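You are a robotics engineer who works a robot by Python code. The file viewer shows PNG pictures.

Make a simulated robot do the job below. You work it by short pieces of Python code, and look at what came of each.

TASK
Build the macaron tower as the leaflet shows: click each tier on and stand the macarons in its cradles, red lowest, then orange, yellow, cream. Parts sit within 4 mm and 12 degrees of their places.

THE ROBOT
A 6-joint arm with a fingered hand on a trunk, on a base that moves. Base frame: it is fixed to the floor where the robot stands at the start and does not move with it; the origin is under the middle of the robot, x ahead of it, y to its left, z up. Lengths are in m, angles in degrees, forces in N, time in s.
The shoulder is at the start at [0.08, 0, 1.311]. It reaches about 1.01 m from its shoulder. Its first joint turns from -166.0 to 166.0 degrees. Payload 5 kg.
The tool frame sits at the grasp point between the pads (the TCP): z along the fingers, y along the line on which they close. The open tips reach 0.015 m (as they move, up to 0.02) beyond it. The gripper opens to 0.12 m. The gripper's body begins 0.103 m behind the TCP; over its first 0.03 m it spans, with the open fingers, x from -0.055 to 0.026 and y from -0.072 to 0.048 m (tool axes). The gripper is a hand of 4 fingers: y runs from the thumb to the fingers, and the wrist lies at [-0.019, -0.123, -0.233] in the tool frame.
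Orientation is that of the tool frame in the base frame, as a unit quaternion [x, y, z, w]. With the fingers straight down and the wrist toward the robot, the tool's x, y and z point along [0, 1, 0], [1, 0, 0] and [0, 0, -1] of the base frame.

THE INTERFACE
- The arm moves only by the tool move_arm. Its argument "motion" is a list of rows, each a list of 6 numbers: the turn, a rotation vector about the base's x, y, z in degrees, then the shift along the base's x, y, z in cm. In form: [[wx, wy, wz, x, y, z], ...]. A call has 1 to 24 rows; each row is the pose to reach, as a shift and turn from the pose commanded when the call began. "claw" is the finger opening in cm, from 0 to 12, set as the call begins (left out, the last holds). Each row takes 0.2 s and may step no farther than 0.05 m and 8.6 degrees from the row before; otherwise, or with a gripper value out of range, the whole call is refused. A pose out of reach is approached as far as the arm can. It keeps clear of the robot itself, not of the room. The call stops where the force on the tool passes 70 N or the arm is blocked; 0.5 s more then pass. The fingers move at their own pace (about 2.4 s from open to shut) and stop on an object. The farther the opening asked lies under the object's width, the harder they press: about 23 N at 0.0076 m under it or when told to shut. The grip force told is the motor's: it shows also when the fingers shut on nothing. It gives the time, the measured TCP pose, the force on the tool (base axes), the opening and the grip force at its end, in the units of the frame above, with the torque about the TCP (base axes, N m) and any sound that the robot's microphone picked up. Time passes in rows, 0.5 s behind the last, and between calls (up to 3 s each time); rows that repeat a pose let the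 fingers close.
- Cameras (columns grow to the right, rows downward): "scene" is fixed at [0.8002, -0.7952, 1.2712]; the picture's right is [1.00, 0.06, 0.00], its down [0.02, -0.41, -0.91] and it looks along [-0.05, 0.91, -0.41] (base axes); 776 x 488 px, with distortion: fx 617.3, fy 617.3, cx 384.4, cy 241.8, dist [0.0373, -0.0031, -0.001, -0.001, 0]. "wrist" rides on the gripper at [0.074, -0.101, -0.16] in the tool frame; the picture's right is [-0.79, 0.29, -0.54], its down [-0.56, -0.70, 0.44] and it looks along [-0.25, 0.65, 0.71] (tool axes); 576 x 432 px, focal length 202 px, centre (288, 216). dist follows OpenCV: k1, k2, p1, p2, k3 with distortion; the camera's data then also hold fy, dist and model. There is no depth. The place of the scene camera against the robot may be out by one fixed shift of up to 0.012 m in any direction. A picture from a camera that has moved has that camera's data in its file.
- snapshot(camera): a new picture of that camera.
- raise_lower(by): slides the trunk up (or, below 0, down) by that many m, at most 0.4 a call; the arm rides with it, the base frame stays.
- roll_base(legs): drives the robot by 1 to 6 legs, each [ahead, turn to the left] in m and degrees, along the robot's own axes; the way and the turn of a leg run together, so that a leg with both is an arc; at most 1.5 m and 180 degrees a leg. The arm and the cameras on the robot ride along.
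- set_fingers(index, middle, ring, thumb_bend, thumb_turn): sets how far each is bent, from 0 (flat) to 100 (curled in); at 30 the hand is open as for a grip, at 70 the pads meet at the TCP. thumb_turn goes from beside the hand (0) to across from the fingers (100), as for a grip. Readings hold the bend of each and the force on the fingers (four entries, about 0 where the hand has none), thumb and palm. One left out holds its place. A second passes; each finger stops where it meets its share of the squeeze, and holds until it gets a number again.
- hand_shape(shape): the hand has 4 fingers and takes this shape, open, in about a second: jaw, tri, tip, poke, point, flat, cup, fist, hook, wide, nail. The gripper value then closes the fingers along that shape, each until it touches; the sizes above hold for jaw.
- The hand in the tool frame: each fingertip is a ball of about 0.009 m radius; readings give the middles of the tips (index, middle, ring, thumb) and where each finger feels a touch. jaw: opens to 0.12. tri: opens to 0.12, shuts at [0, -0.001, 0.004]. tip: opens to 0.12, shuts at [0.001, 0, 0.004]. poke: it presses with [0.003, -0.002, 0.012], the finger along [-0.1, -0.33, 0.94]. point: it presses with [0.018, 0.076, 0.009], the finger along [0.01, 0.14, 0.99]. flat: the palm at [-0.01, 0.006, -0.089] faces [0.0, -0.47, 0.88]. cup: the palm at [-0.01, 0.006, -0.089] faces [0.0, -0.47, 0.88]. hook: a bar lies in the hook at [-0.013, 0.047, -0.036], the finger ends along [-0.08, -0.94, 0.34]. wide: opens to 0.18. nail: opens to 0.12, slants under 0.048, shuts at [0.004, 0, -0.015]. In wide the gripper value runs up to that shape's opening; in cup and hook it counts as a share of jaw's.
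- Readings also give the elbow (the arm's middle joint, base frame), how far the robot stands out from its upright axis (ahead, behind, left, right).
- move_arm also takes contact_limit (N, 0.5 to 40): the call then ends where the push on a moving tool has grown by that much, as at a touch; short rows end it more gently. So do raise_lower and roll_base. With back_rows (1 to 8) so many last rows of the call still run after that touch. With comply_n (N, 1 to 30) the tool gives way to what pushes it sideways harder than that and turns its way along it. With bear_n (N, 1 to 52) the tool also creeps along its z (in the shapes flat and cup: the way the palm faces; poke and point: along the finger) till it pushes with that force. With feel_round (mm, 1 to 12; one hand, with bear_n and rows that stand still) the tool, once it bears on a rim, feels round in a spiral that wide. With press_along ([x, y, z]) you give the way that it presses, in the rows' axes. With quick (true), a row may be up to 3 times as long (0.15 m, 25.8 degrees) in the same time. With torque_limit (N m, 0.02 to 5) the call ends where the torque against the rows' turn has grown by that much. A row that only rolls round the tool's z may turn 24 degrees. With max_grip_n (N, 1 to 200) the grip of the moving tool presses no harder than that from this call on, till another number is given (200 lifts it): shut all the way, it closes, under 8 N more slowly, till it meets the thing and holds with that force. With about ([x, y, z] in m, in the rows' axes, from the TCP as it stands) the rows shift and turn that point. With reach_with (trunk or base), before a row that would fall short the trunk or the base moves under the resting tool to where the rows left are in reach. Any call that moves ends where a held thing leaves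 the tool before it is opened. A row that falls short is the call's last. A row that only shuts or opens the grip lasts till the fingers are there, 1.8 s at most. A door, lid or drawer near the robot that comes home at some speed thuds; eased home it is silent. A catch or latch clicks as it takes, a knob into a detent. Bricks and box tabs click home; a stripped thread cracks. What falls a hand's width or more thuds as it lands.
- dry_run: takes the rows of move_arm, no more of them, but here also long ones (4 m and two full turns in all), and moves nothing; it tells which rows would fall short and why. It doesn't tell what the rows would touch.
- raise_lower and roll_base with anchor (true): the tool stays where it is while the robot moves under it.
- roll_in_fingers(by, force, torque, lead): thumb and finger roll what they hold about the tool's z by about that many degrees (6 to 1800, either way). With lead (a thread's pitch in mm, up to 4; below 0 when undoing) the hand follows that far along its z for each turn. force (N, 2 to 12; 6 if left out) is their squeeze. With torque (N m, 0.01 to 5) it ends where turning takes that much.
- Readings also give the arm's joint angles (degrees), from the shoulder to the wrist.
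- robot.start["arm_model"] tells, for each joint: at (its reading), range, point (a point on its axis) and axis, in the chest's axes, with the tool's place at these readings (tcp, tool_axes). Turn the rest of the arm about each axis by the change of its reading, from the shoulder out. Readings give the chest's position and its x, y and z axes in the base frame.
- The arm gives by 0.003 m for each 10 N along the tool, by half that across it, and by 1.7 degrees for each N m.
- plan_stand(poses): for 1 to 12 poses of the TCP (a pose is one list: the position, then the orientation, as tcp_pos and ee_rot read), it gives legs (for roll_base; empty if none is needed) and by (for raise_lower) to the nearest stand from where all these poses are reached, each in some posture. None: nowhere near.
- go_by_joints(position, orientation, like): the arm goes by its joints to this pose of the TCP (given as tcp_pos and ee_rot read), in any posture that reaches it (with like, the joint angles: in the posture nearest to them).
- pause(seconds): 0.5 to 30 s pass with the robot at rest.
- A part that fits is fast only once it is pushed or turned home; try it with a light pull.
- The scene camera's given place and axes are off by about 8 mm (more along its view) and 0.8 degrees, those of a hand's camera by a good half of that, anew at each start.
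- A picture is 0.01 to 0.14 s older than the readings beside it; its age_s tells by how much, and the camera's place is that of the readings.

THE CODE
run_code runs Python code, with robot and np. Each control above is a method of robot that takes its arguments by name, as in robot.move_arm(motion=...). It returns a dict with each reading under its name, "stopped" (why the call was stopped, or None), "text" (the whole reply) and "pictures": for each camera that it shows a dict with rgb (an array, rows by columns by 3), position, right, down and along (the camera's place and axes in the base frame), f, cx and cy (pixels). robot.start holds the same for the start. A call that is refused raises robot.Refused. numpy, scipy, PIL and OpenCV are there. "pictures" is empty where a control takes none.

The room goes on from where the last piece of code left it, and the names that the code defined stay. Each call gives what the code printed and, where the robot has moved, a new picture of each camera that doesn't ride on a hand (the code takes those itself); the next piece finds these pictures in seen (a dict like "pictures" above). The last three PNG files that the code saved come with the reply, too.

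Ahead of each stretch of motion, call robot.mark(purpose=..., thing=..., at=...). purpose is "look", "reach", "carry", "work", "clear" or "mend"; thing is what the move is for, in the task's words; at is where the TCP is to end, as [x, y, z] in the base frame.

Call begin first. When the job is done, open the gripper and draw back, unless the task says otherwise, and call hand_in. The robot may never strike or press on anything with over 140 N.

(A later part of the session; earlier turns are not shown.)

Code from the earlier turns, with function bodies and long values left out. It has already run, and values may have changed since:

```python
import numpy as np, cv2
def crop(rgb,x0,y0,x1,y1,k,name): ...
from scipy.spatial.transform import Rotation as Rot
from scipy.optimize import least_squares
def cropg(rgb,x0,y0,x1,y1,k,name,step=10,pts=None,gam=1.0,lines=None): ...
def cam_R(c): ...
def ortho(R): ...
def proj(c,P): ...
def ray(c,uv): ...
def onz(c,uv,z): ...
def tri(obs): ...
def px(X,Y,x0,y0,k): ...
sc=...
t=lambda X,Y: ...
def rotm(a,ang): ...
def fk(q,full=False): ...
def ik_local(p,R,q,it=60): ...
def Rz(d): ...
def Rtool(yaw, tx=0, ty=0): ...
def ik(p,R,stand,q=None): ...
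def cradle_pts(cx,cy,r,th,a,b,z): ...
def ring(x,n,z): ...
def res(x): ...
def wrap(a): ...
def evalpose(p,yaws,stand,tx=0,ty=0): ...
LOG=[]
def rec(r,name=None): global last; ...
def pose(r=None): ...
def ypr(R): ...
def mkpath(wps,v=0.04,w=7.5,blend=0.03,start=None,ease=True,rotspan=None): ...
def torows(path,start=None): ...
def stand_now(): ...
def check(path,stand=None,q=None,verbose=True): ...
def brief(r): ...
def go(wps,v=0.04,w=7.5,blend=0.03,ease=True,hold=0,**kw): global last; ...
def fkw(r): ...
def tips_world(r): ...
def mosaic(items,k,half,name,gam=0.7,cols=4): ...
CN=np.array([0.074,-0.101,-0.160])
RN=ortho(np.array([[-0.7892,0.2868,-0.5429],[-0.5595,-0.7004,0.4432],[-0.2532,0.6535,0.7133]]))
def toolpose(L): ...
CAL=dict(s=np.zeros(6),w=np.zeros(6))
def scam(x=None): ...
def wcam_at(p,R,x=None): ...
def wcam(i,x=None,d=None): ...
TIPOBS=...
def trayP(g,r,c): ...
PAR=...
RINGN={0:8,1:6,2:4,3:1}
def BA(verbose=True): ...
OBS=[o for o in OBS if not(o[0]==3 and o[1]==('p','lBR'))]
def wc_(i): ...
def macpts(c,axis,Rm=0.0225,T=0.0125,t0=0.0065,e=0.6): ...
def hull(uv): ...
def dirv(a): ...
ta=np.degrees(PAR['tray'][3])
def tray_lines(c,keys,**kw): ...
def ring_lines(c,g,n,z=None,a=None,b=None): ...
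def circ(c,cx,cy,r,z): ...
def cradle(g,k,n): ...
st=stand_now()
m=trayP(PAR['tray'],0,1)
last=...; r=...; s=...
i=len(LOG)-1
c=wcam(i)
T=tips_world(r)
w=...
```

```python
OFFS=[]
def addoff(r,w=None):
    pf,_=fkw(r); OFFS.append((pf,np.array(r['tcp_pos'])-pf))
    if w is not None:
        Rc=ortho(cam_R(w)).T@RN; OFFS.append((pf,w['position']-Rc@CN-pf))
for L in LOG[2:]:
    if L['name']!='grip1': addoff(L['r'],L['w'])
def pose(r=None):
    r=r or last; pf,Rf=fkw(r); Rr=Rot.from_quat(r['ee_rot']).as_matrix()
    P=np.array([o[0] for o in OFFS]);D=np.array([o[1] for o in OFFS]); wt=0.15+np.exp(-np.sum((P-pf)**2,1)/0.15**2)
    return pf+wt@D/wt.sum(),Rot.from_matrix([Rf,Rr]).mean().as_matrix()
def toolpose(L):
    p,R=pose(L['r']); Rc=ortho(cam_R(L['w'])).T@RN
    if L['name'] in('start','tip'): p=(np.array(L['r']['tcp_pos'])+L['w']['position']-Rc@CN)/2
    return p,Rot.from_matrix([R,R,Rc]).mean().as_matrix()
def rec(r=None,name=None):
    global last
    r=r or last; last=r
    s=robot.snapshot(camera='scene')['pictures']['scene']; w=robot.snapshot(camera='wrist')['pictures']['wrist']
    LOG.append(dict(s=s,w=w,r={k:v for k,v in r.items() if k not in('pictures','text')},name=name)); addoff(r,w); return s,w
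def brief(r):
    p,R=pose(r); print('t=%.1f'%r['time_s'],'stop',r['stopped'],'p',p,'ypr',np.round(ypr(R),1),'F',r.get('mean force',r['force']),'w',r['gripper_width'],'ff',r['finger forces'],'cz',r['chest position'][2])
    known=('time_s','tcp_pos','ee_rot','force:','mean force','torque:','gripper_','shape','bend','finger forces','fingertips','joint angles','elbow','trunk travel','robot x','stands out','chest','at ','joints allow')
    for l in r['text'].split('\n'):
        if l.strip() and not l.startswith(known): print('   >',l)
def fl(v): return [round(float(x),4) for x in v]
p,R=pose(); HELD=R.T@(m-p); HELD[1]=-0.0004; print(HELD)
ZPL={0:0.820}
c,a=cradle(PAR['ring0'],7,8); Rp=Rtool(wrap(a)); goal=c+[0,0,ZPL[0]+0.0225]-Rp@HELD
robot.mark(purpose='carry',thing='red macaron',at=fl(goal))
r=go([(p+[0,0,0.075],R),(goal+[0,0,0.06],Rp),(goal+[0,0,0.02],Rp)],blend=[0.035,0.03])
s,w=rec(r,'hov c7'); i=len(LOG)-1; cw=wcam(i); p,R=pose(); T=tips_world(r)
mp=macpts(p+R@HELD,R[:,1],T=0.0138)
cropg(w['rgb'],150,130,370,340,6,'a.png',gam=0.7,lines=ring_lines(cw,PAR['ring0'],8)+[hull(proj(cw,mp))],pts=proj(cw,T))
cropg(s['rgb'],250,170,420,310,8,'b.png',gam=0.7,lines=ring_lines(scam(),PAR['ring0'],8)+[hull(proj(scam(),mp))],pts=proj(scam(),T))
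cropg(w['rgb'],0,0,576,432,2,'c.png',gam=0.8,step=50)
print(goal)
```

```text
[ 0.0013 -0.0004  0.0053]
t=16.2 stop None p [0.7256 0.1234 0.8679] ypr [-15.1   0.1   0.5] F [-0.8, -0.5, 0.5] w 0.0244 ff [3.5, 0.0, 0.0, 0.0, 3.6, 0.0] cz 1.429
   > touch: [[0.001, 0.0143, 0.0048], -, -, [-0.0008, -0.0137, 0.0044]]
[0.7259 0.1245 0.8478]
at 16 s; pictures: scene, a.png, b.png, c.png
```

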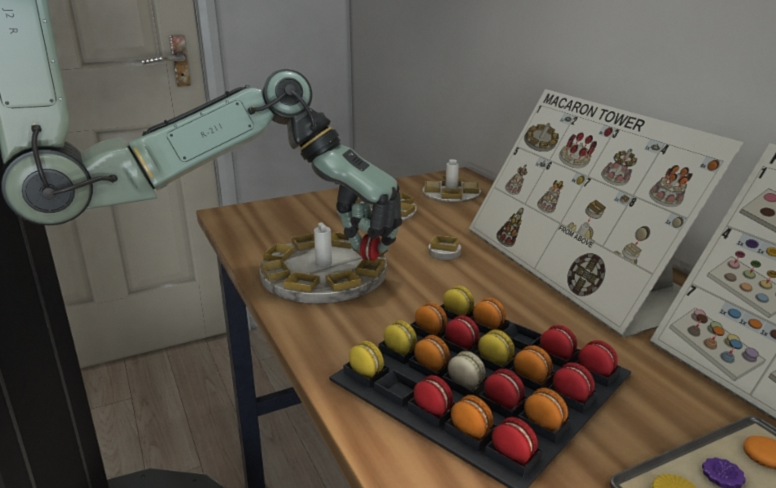

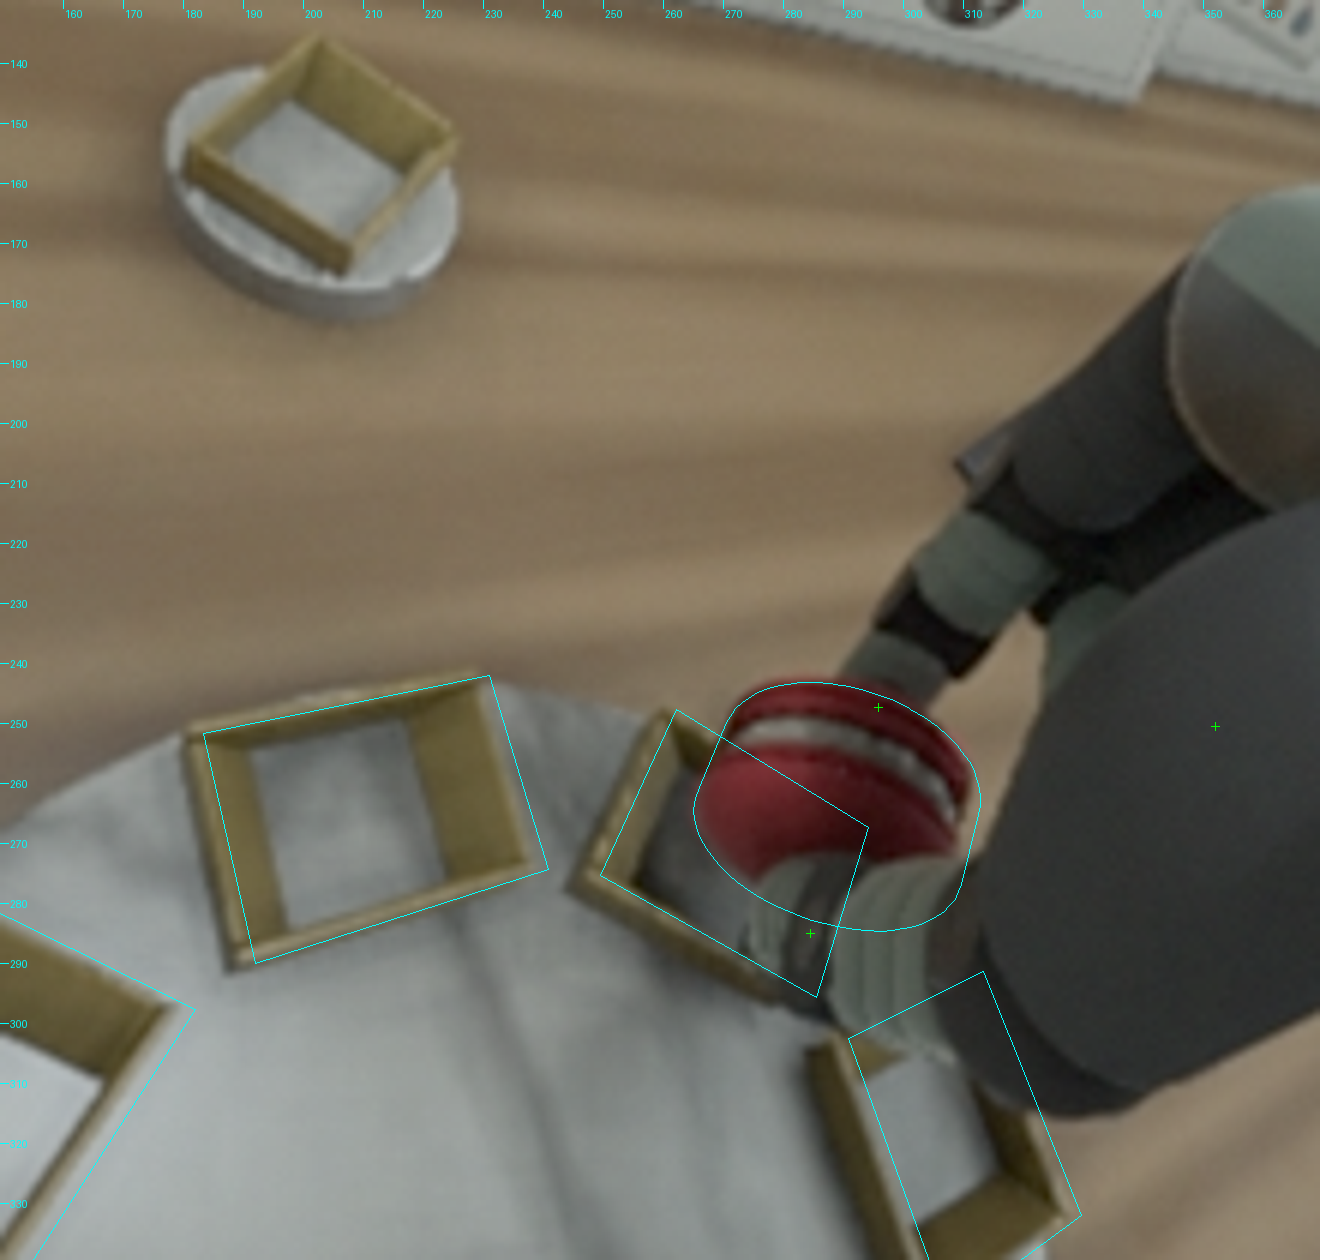

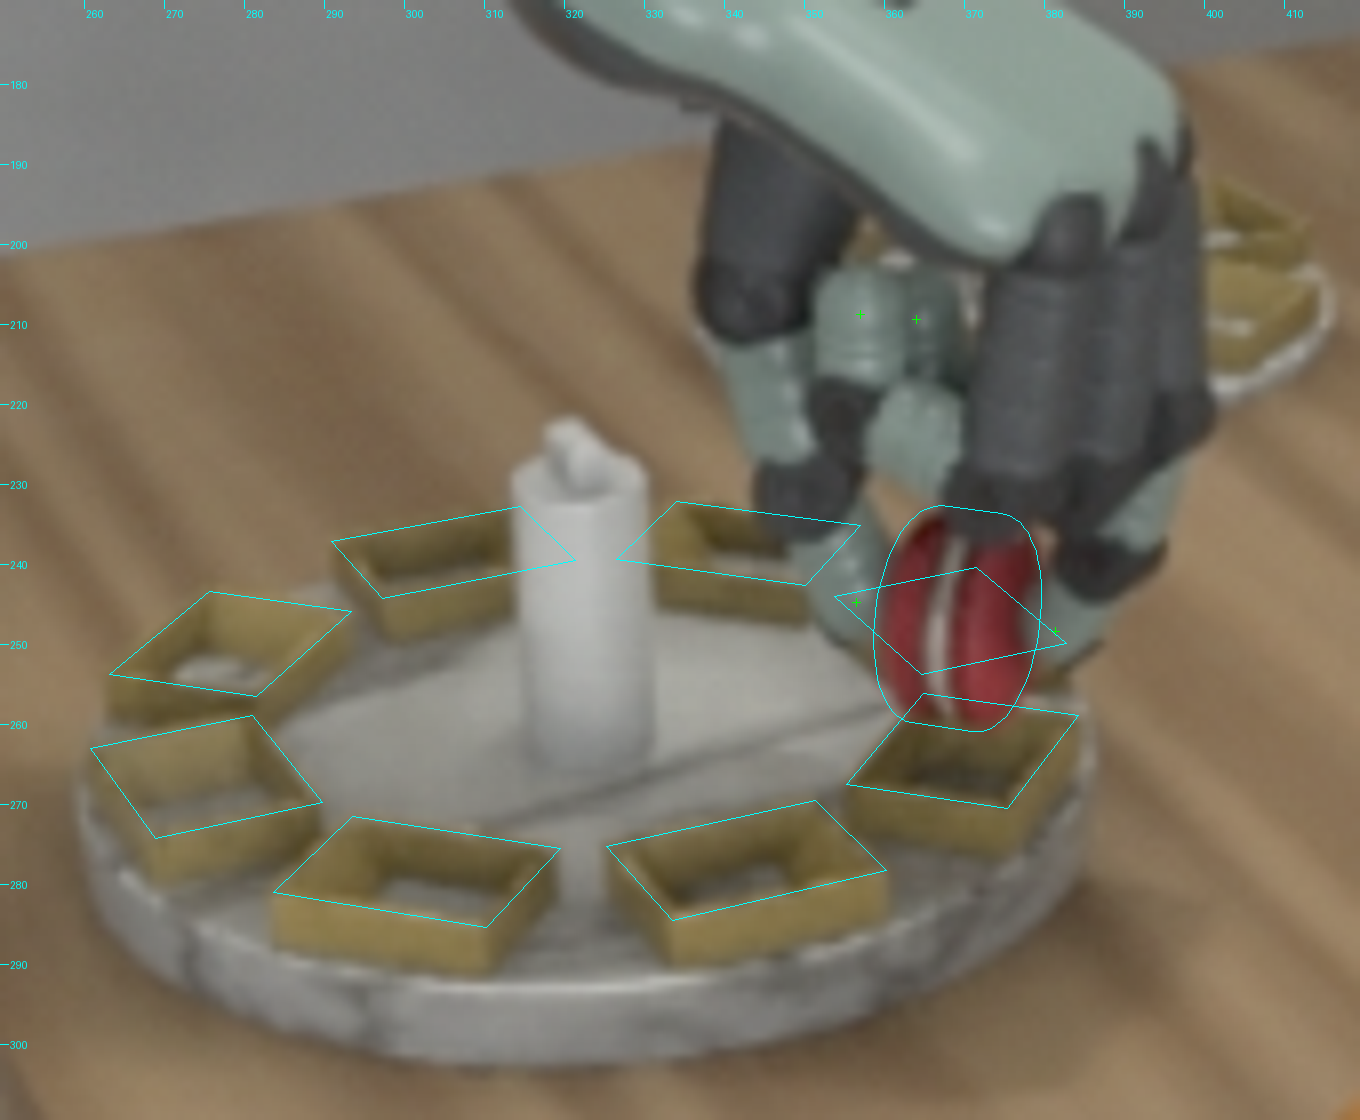

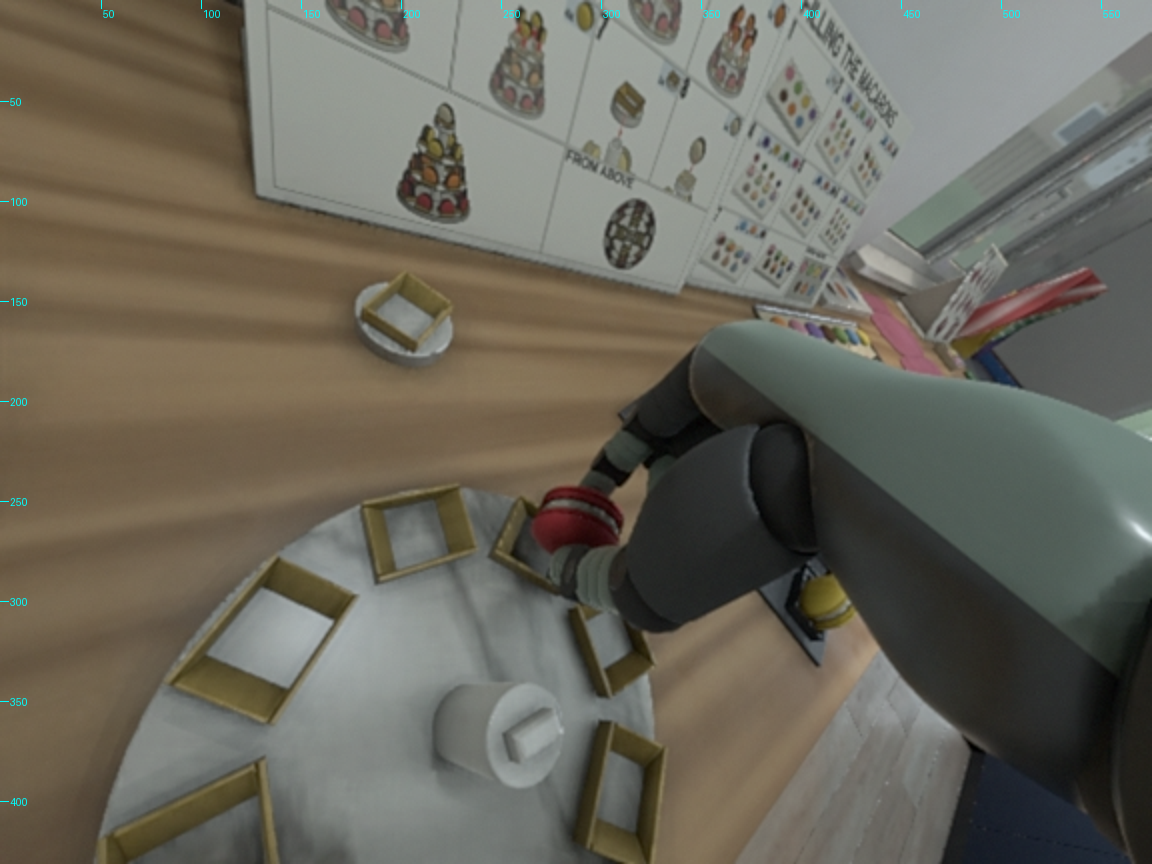

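```python
print(len(LOG)-1)
cropg(w['rgb'],40,230,200,432,7,'a.png',gam=0.7)
cropg(w['rgb'],200,280,350,432,9,'b.png',gam=0.7)
cropg(LOG[4]['w']['rgb'],0,0,270,130,6,'c.png',gam=0.7)
```

```text
7
at 16 s; pictures: a.png, b.png, c.png
```

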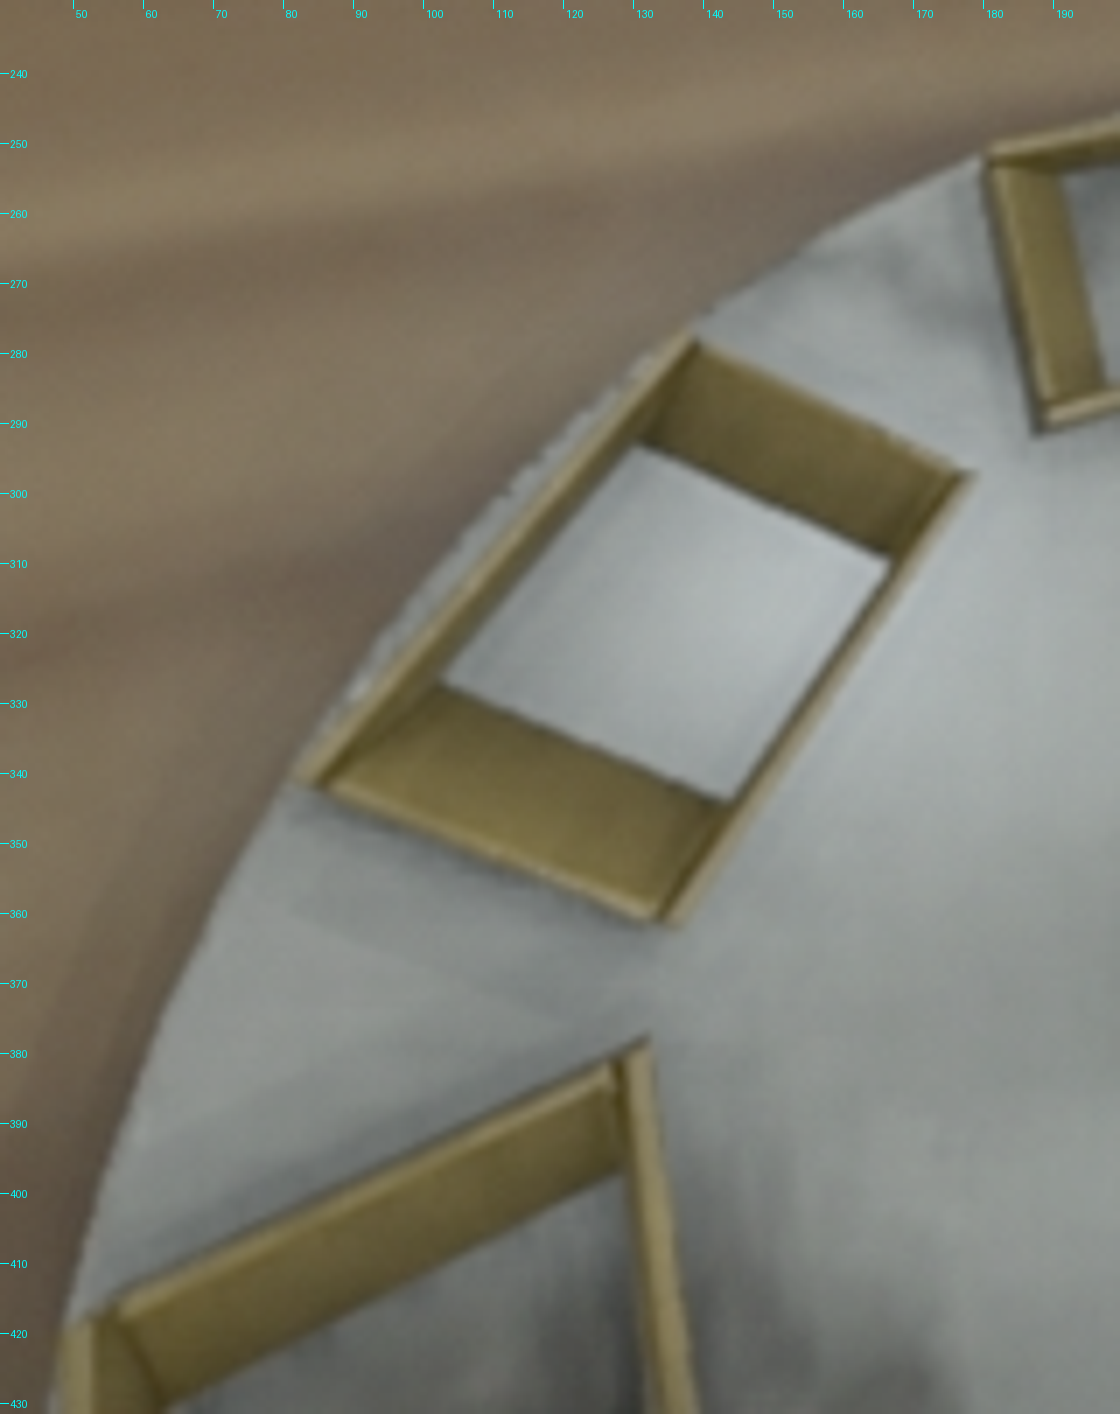

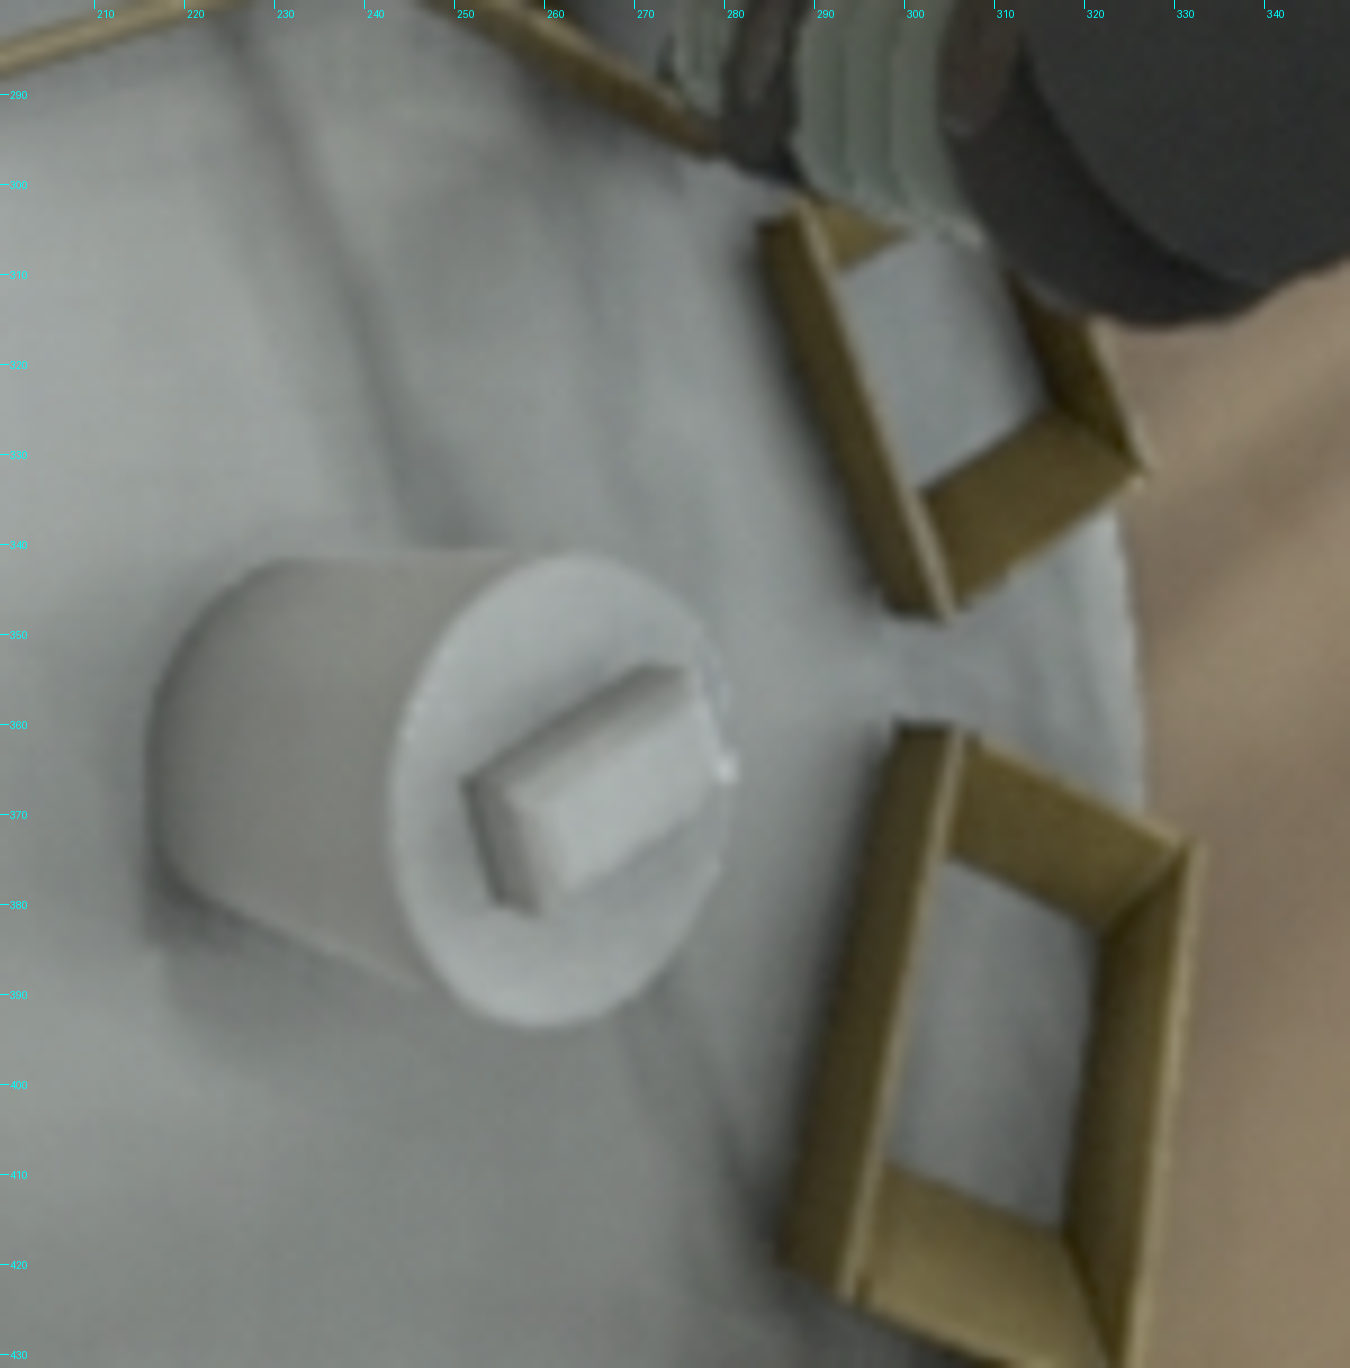

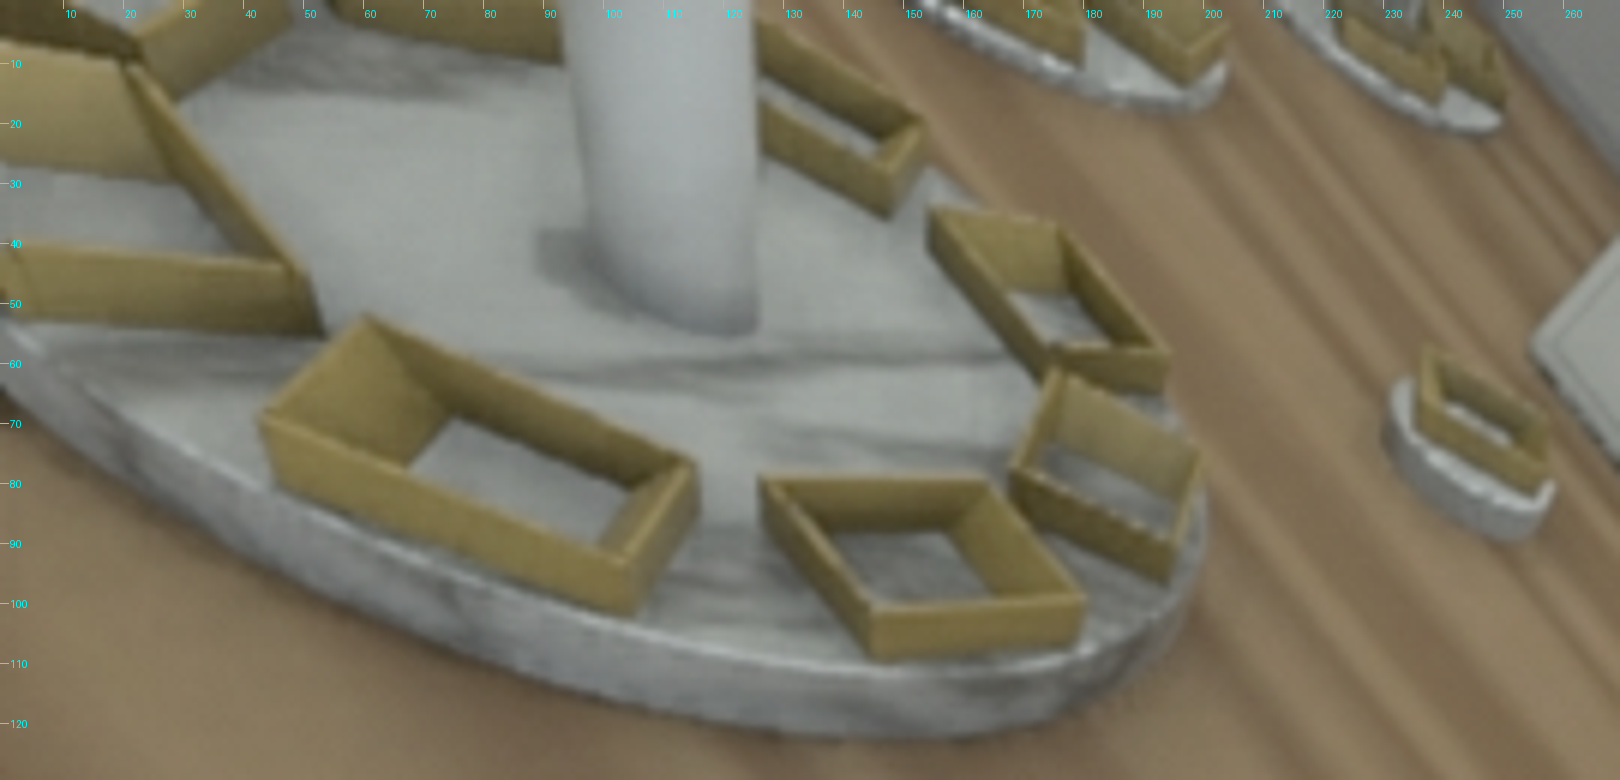

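```python
def addring(v,k,pts,x0,y0,z,sg=0.7):
    for q in pts: OBS.append((v,('ring',k),px(*q,x0,y0,z),sg))
addring(7,0,[(690,330),(980,472),(676,930),(290,775),(650,1038),(60,1328),(985,148),(1045,425)],40,230,7,1.0)
addring(7,0,[(795,205),(943,620),(1152,468),(955,724),(1208,843),(838,1295)],200,280,9,0.8)
addring(7,0,[(478,668),(536,866),(668,706),(584,872)],150,130,6,0.7)
addring(4,0,[(365,312),(695,457),(622,560),(258,412),(758,476),(990,476),(1085,595),(872,608),(1055,368),(1203,450),(1178,545),(1010,465),(928,207),(1058,222),(1172,350),(1052,345),(925,116),(890,172),(305,268)],0,0,6,0.8)
addring(7,3,[(318,35),(461,133),(350,254),(188,150)],150,130,6,0.7)
addring(4,3,[(1430,345),(1545,412),(1545,468),(1422,392)],0,0,6,1.0)
addring('s',3,[(992,768),(1205,790),(1180,862),(952,833)],325,150,9,0.8)
OBS+=[(7,('p','lBR'),px(1135,102,150,130,6),0.8),(7,('p','lBL'),px(257,197,0,0,2),1.2),(4,('p','lBL'),px(1530,345,0,0,6),0.8),(7,('p','tFL'),px(821,666,0,0,2),1.2),(4,('p','tFL'),px(356,543,0,0,2),1.2),(4,('p','tFR'),px(744,742,0,0,2),1.2)]
for k,v in {(0,0):(204,561),(1,0):(375,264)}.items(): OBS.append((4,('m',)+k,px(*v,200,170,7),0.6))
TIPOBS+=[('s',4,0,px(615,757,330,230,7),0.8),('s',4,2,px(622,555,330,230,7),1),('s',7,2,px(860,312,250,170,8),0.8),('s',6,2,px(617,535,330,260,7),1)]
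PAR['ring3']=np.array([0.853,0.235,0,np.radians(76),0.0228,0.0174,0.826])
def BA(verbose=True,extra=None):
    views=sorted({o[0] for o in OBS if o[0]!='s'}|{o[1] for o in TIPOBS})
    for v in views: PAR.setdefault(('d',v),np.zeros(6))
    for o in OBS:
        if o[1][0]=='p' and o[1] not in PAR: PAR[o[1]]=tri([(scam() if q[0]=='s' else wcam(q[0]),q[2]) for q in OBS if q[1]==o[1]])[0]
    keys=list(PAR); sz=np.cumsum([0]+[len(PAR[k]) for k in keys]); TP={v:toolpose(LOG[v]) for v in views}
    def un(x): return {k:x[sz[i]:sz[i+1]] for i,k in enumerate(keys)}
    def f(x,det=False):
        P=un(x); C={'s':scam(P['s'])}; T={}
        for v in views:
            d=P[('d',v)]; T[v]=(TP[v][0]+d[:3],rotm(d[3:]+1e-15,np.linalg.norm(d[3:]))@TP[v][1]); C[v]=wcam_at(*T[v],P['w'])
        out=[];cache={}
        for v,key,uv,sg in OBS:
            if key[0]=='m': e=proj(C[v],trayP(P['tray'],*key[1:]))[0]-uv
            elif key[0]=='p': e=proj(C[v],P[key])[0]-uv
            else:
                if (v,key) not in cache: g=P['ring%s'%key[1]]; cache[v,key]=proj(C[v],ring(g,RINGN[key[1]],g[6]))
                d=cache[v,key]-uv; e=d[np.linalg.norm(d,axis=1).argmin()]
            out.append(e/sg)
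        for c,i,j,uv,sg in TIPOBS:
            X=T[i][0]+T[i][1]@np.array(LOG[i]['r']['fingertips'][j]); out.append((proj(C['s'] if c=='s' else C[i],X)[0]-uv)/sg)
        if det: return out
        out+=[P['s'][:3]/0.008,P['s'][3:]/0.012,P['w'][:3]/0.004,P['w'][3:]/0.007]
        for v in views: out+=[P[('d',v)][:3]/0.0006,P[('d',v)][3:]/0.0012]
        for k in keys:
            if isinstance(k,str) and k.startswith('ring') and k!='ring0':
                out.append((P[k][4:6]-P['ring0'][4:6])/0.0002)
                if k[4]=='3': out.append(P[k][2:3]/1e-5)
        return np.concatenate(out)
    r=least_squares(f,np.concatenate([PAR[k] for k in keys]),loss='soft_l1',f_scale=2,x_scale=0.001,max_nfev=25)
    PAR.update(un(r.x)); CAL['s']=PAR['s']; CAL['w']=PAR['w']
    sd=un(np.sqrt(np.diag(np.linalg.pinv(r.jac.T@r.jac))))
    if verbose:
        for k in keys:
            if isinstance(k,str) or verbose>1: print(k,PAR[k],'+-',sd[k],('%.2f deg'%np.degrees(PAR[k][3]) if k[0] in 'rt' else ''))
        o=f(r.x,True); print('rms',np.sqrt(np.mean(np.square(o))))
        for a,e in zip(OBS+TIPOBS,o):
            if np.linalg.norm(e)>2.5: print(a[:3],e)
import time; t0=time.time(); BA(2); print(time.time()-t0)
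c=wc_(7)
def pegl(c,g,z,ang,a=0.008,b=0.004): return proj(c,cradle_pts(g[0],g[1],0,np.radians(ang),a,b,z)[[0,1,2,3,0]])
g=PAR['ring0']; a0=np.degrees(g[3])
cropg(LOG[7]['w']['rgb'],200,280,350,432,9,'b.png',gam=0.7,lines=ring_lines(c,g,8)+[circ(c,g[0],g[1],0.0135,g[6]+0.049),circ(c,g[0],g[1],0.0135,g[6]-0.012),pegl(c,g,g[6]+0.049,a0),pegl(c,g,g[6]+0.055,a0)])
```

```text
s [ 0.0019  0.0037  0.0148 -0.0048  0.0027  0.0002] +- [0.0012 0.0015 0.0011 0.0015 0.0014 0.0018] 
w [0.0045 0.0032 0.0006 0.0024 0.0123 0.0022] +- [0.0007 0.0007 0.0007 0.0016 0.0015 0.0019] 
tray [ 0.7408 -0.1417  0.828   0.8886  0.0661  0.0541] +- [0.0005 0.0006 0.0008 0.0022 0.0002 0.0001] 50.91 deg
ring0 [0.644  0.15   0.0848 0.518  0.0229 0.0176 0.8304] +- [0.0007 0.0008 0.0002 0.0022 0.0001 0.0001 0.0008] 29.68 deg
('d', 0) [-0.0002  0.0004 -0.0003  0.0001  0.0009 -0.0004] +- [0.0005 0.0005 0.0005 0.001  0.0011 0.001 ] 
('d', 1) [-0.0001  0.      0.0001  0.0001 -0.0003  0.0001] +- [0.0005 0.0006 0.0005 0.0012 0.0012 0.0012] 
('d', 2) [ 0.     -0.     -0.0001 -0.0003  0.0001 -0.0003] +- [0.0005 0.0005 0.0005 0.0011 0.0011 0.0011] 
('d', 3) [ 0.0003 -0.0001 -0.      0.0001 -0.0002  0.0001] +- [0.0004 0.0004 0.0004 0.001  0.0011 0.0009] 
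('p', 'tFL') [ 0.6948 -0.1498  0.8045] +- [0.0006 0.0008 0.0011] 
('p', 'tBR') [ 1.0799 -0.1166  0.8052] +- [0.0014 0.0019 0.0019] 
('p', 'tFR') [ 0.9131 -0.3254  0.8018] +- [0.0017 0.001  0.0025] 
('p', 'tBL') [0.8657 0.0611 0.8009] +- [0.0049 0.0051 0.0074] 
('p', 'lBR') [ 1.0951 -0.0321  0.8054] +- [0.0013 0.0014 0.0015] 
('p', 'lBL') [0.9051 0.3443 0.8049] +- [0.0015 0.0018 0.0016] 
('p', 'lTR') [1.2291 0.0388 1.0652] +- [0.002  0.0022 0.0013] 
ring3 [ 0.8522  0.2364 -0.      1.3312  0.0229  0.0176  0.8266] +- [0.001  0.0009 0.     0.0151 0.0002 0.0002 0.001 ] 76.27 deg
('d', 4) [ 0.0001 -0.0002 -0.0001  0.0003  0.     -0.0001] +- [0.0004 0.0005 0.0004 0.001  0.0011 0.001 ] 
('d', 6) [ 0.0001  0.0001  0.0001 -0.      0.      0.    ] +- [0.0005 0.0006 0.0006 0.0012 0.0012 0.0012] 
('d', 7) [-0.0002 -0.0001  0.0002  0.0002 -0.0004  0.0008] +- [0.0005 0.0006 0.0005 0.0012 0.0012 0.0011] 
rms 0.564149569529151
15.486953020095825
at 16 s; pictures: b.png
```

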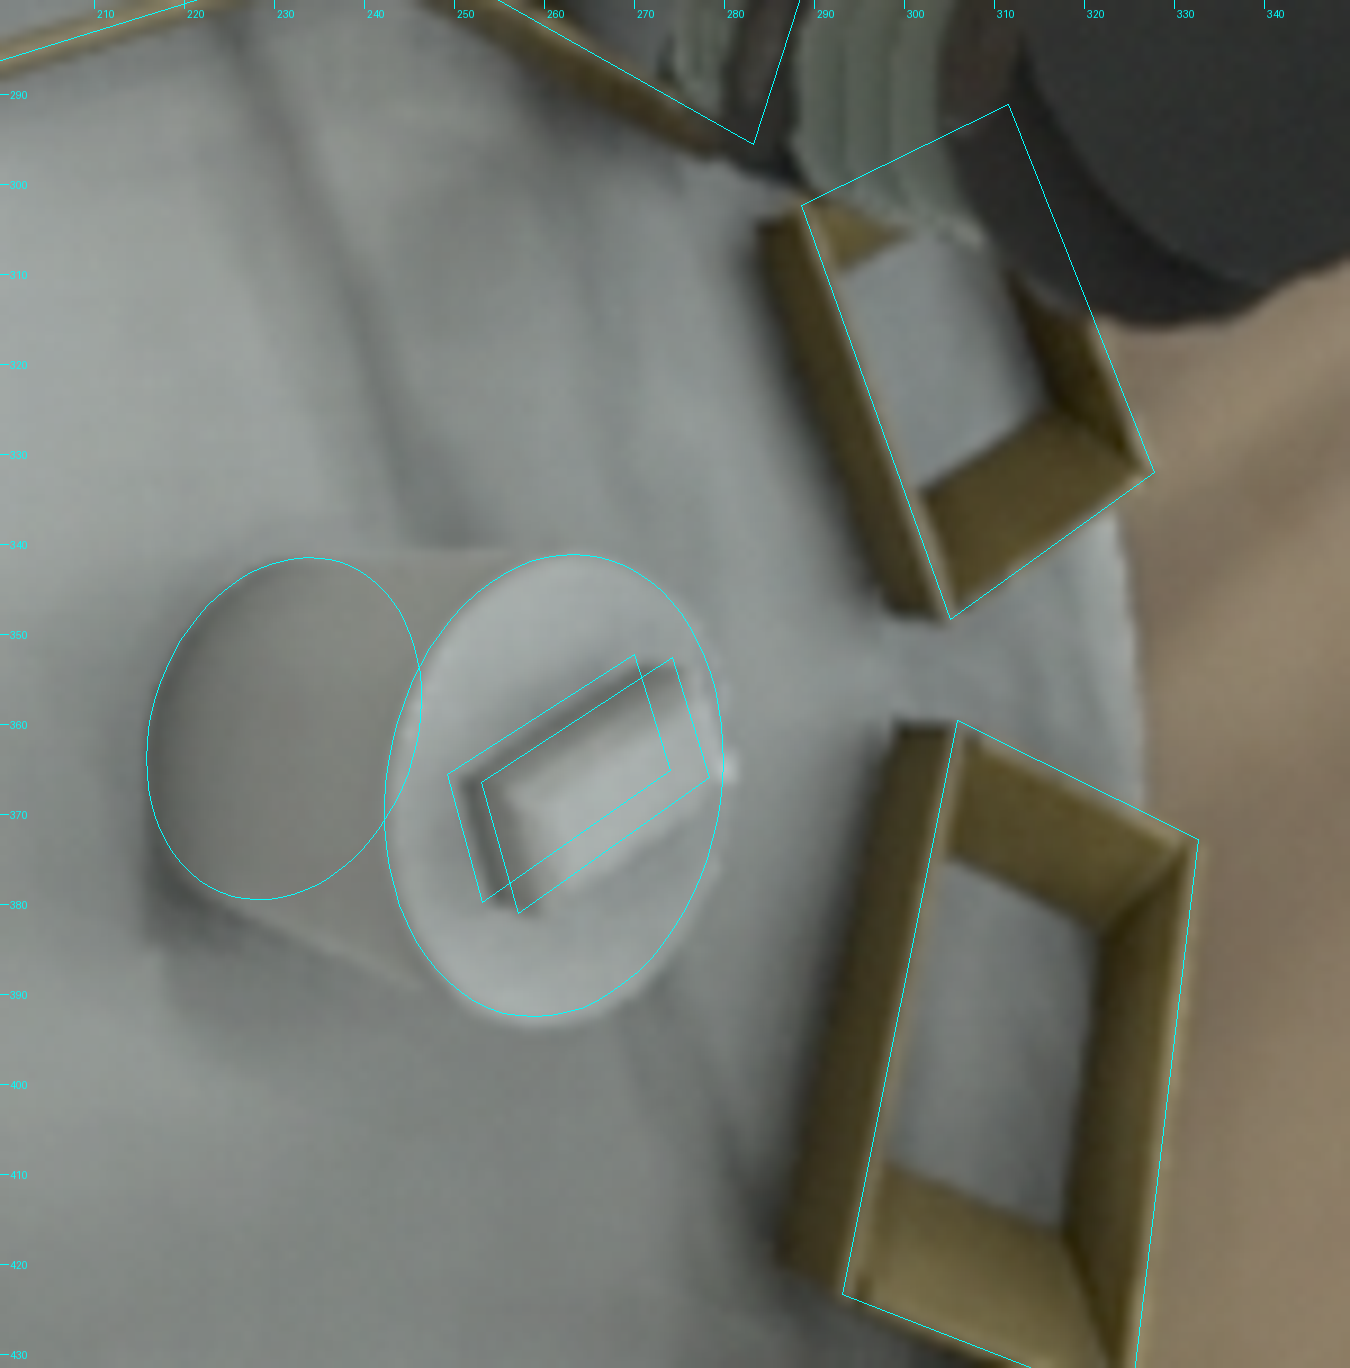

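```python
ZPL={0:PAR['ring0'][6]-0.012}
c,a=cradle(PAR['ring0'],7,8); Rp=Rtool(wrap(a)); goal=c+[0,0,ZPL[0]+0.0225]-Rp@HELD; print(goal)
r=go([(goal+[0,0,0.012],Rp),(goal-[0,0,0.0015],Rp)],v=0.012,ease=False,blend=0.004,contact_limit=2.5)
s,w=rec(r,'set c7'); i=len(LOG)-1; cw=wcam(i); p,R=pose(); T=tips_world(r)
mp=macpts(c+[0,0,ZPL[0]+0.0225],dirv(a),T=0.0138)
cropg(w['rgb'],220,200,350,320,9,'a.png',gam=0.7,lines=ring_lines(cw,PAR['ring0'],8)+[hull(proj(cw,mp))])
cropg(s['rgb'],320,200,420,300,10,'b.png',gam=0.7,lines=[hull(proj(scam(),mp))])
```

```text
[0.7259 0.1263 0.8462]
t=18.0 stop stopped in row 2: the force on the tool changed by as much as was asked; the commanded pose now lies on the row's line, as far along as the tool got p [0.7253 0.1274 0.8456] ypr [-15.6  -0.1   0. ] F [0.2, -0.2, 1.2] w 0.0245 ff [3.9, 0.0, 0.0, 0.0, 3.9, 0.1] cz 1.4289
   > touch: [[0.0006, 0.0139, 0.0054], -, -, [-0.0001, -0.0137, 0.004]]
   > stopped in row 2: the force on the tool changed by as much as was asked; the commanded pose now lies on the row's line, as far along as the tool got
at 18 s; pictures: scene, a.png, b.png
```

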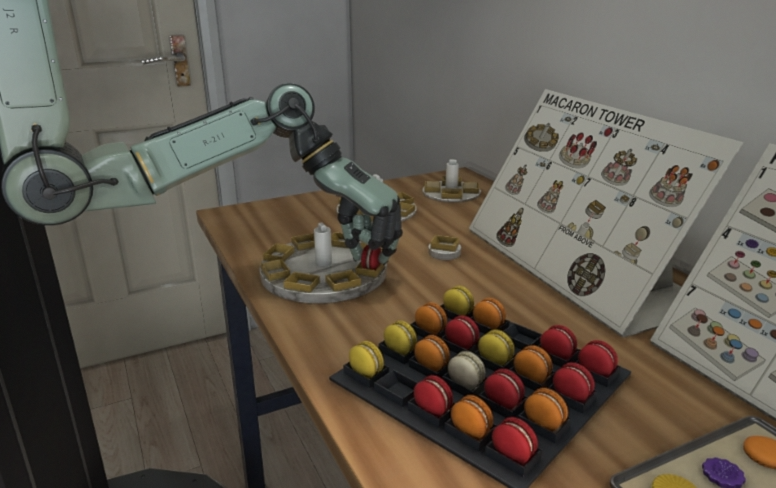

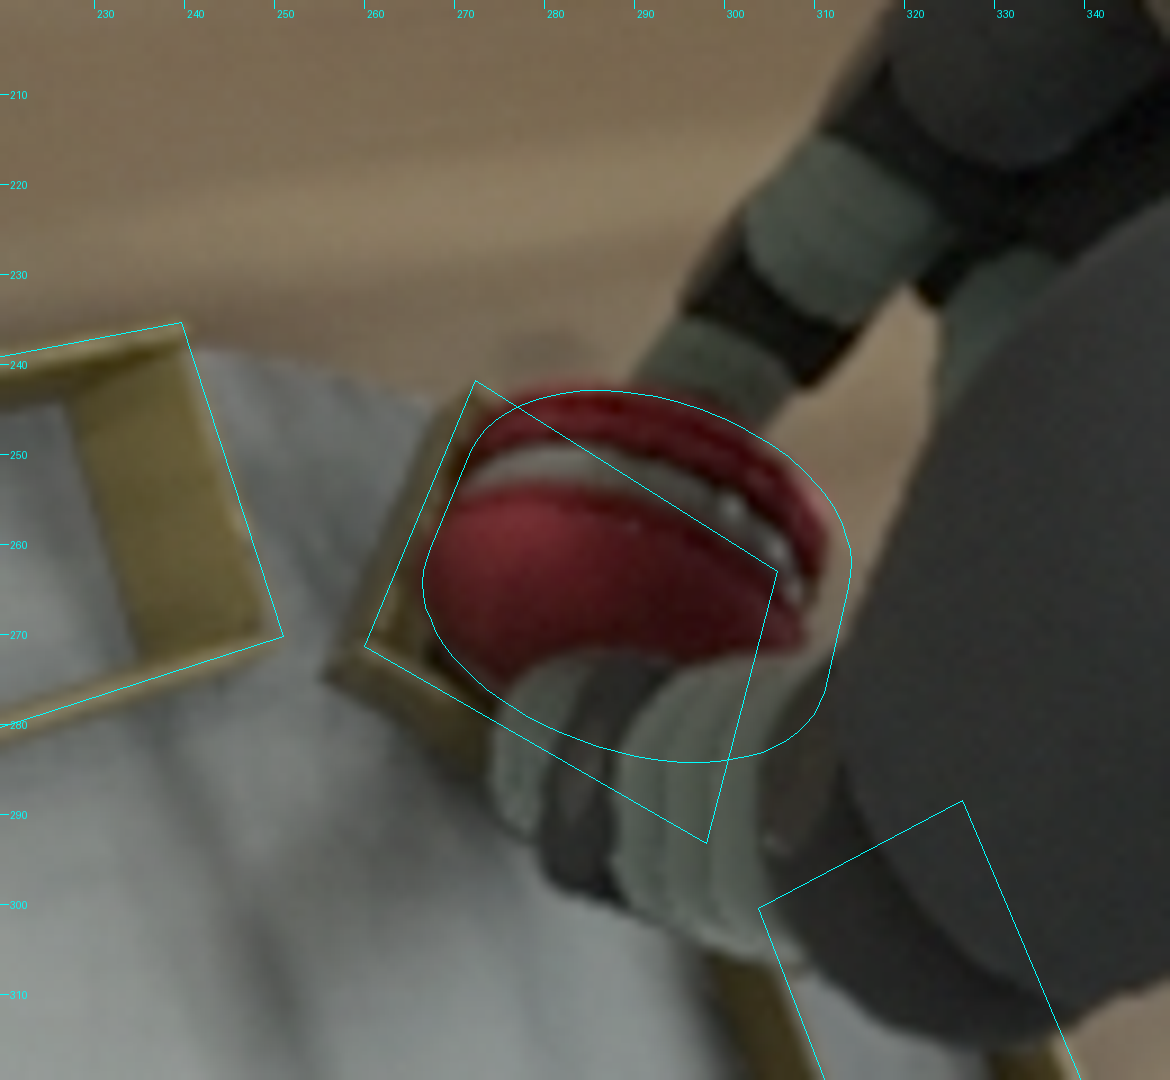

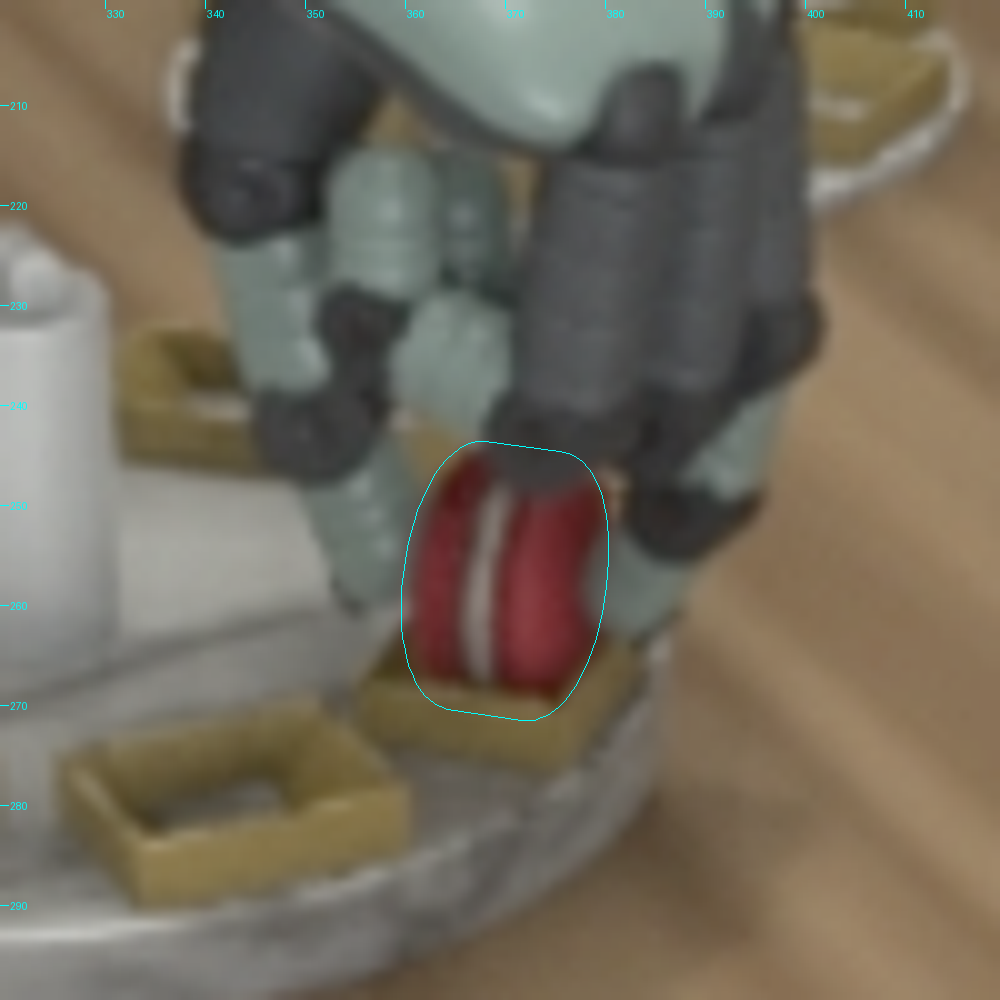

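```python
def toolplane(c,uv,i,x):
    p,R=toolpose(LOG[i]); o,d=ray(c,uv); ol=R.T@(o-p); dl=R.T@d; return ol+dl*(x-ol[0])/dl[0]
i=len(LOG)-1
for n,uv,x in [('thIP',(315,425),0),('thMCP',(258,185),0),('ixDIP',(690,515),0.004),('ixPIP',(768,330),0.01),('rgPIP',(545,435),-0.036),('rgDIP',(365,325),-0.034),('mdPIP',(670,425),-0.013)]:
    print(n,toolplane(scam(),px(*uv,320,200,10),i,x), [toolplane(wc_(7),u,7,x) for u in {'thIP':[(285.5,286)],'ixDIP':[(303,234.5)],'ixPIP':[(321,217)]}.get(n,[])])
for n,uv,x in [('thIP',(682,652),-0.01),('thMCP',(717,466),-0.01),('ixDIP',(1240,694),-0.006),('rgPIP',(1060,626),-0.046),('mdPIP',(1150,620),-0.023),('rgDIP',(902,604),-0.043)]:
    print('open',n,toolplane(scam(),px(*uv,0,0,4),1,x))
print(LOG[i]['r']['fingertips'])
cropg(LOG[2]['s']['rgb'],400,30,660,270,5,'a.png',gam=0.7,step=20)
```

```text
thIP [-0.     -0.0332 -0.0187] [array([ 0.    , -0.0245,  0.0004])]
thMCP [ 0.     -0.042  -0.0604] []
ixDIP [ 0.004   0.031  -0.0099] [array([ 0.004 ,  0.0279, -0.0105])]
ixPIP [ 0.01    0.0423 -0.042 ] [array([ 0.01  ,  0.0262, -0.0463])]
rgPIP [-0.036   0.0204 -0.04  ] []
rgDIP [-0.034  -0.0103 -0.0538] []
mdPIP [-0.013   0.0333 -0.0337] []
open thIP [-0.01   -0.06   -0.0234]
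open thMCP [-0.01   -0.0468 -0.0628]
open ixDIP [-0.006   0.0569 -0.015 ]
open rgPIP [-0.046   0.03   -0.0412]
open mdPIP [-0.023   0.0425 -0.0359]
open rgDIP [-0.043  -0.0013 -0.0442]
[[0.0002, 0.0209, 0.0046], [-0.0113, -0.0037, -0.0651], [-0.0332, -0.007, -0.074], [-0.0003, -0.0221, 0.004]]
at 18 s; pictures: a.png
```

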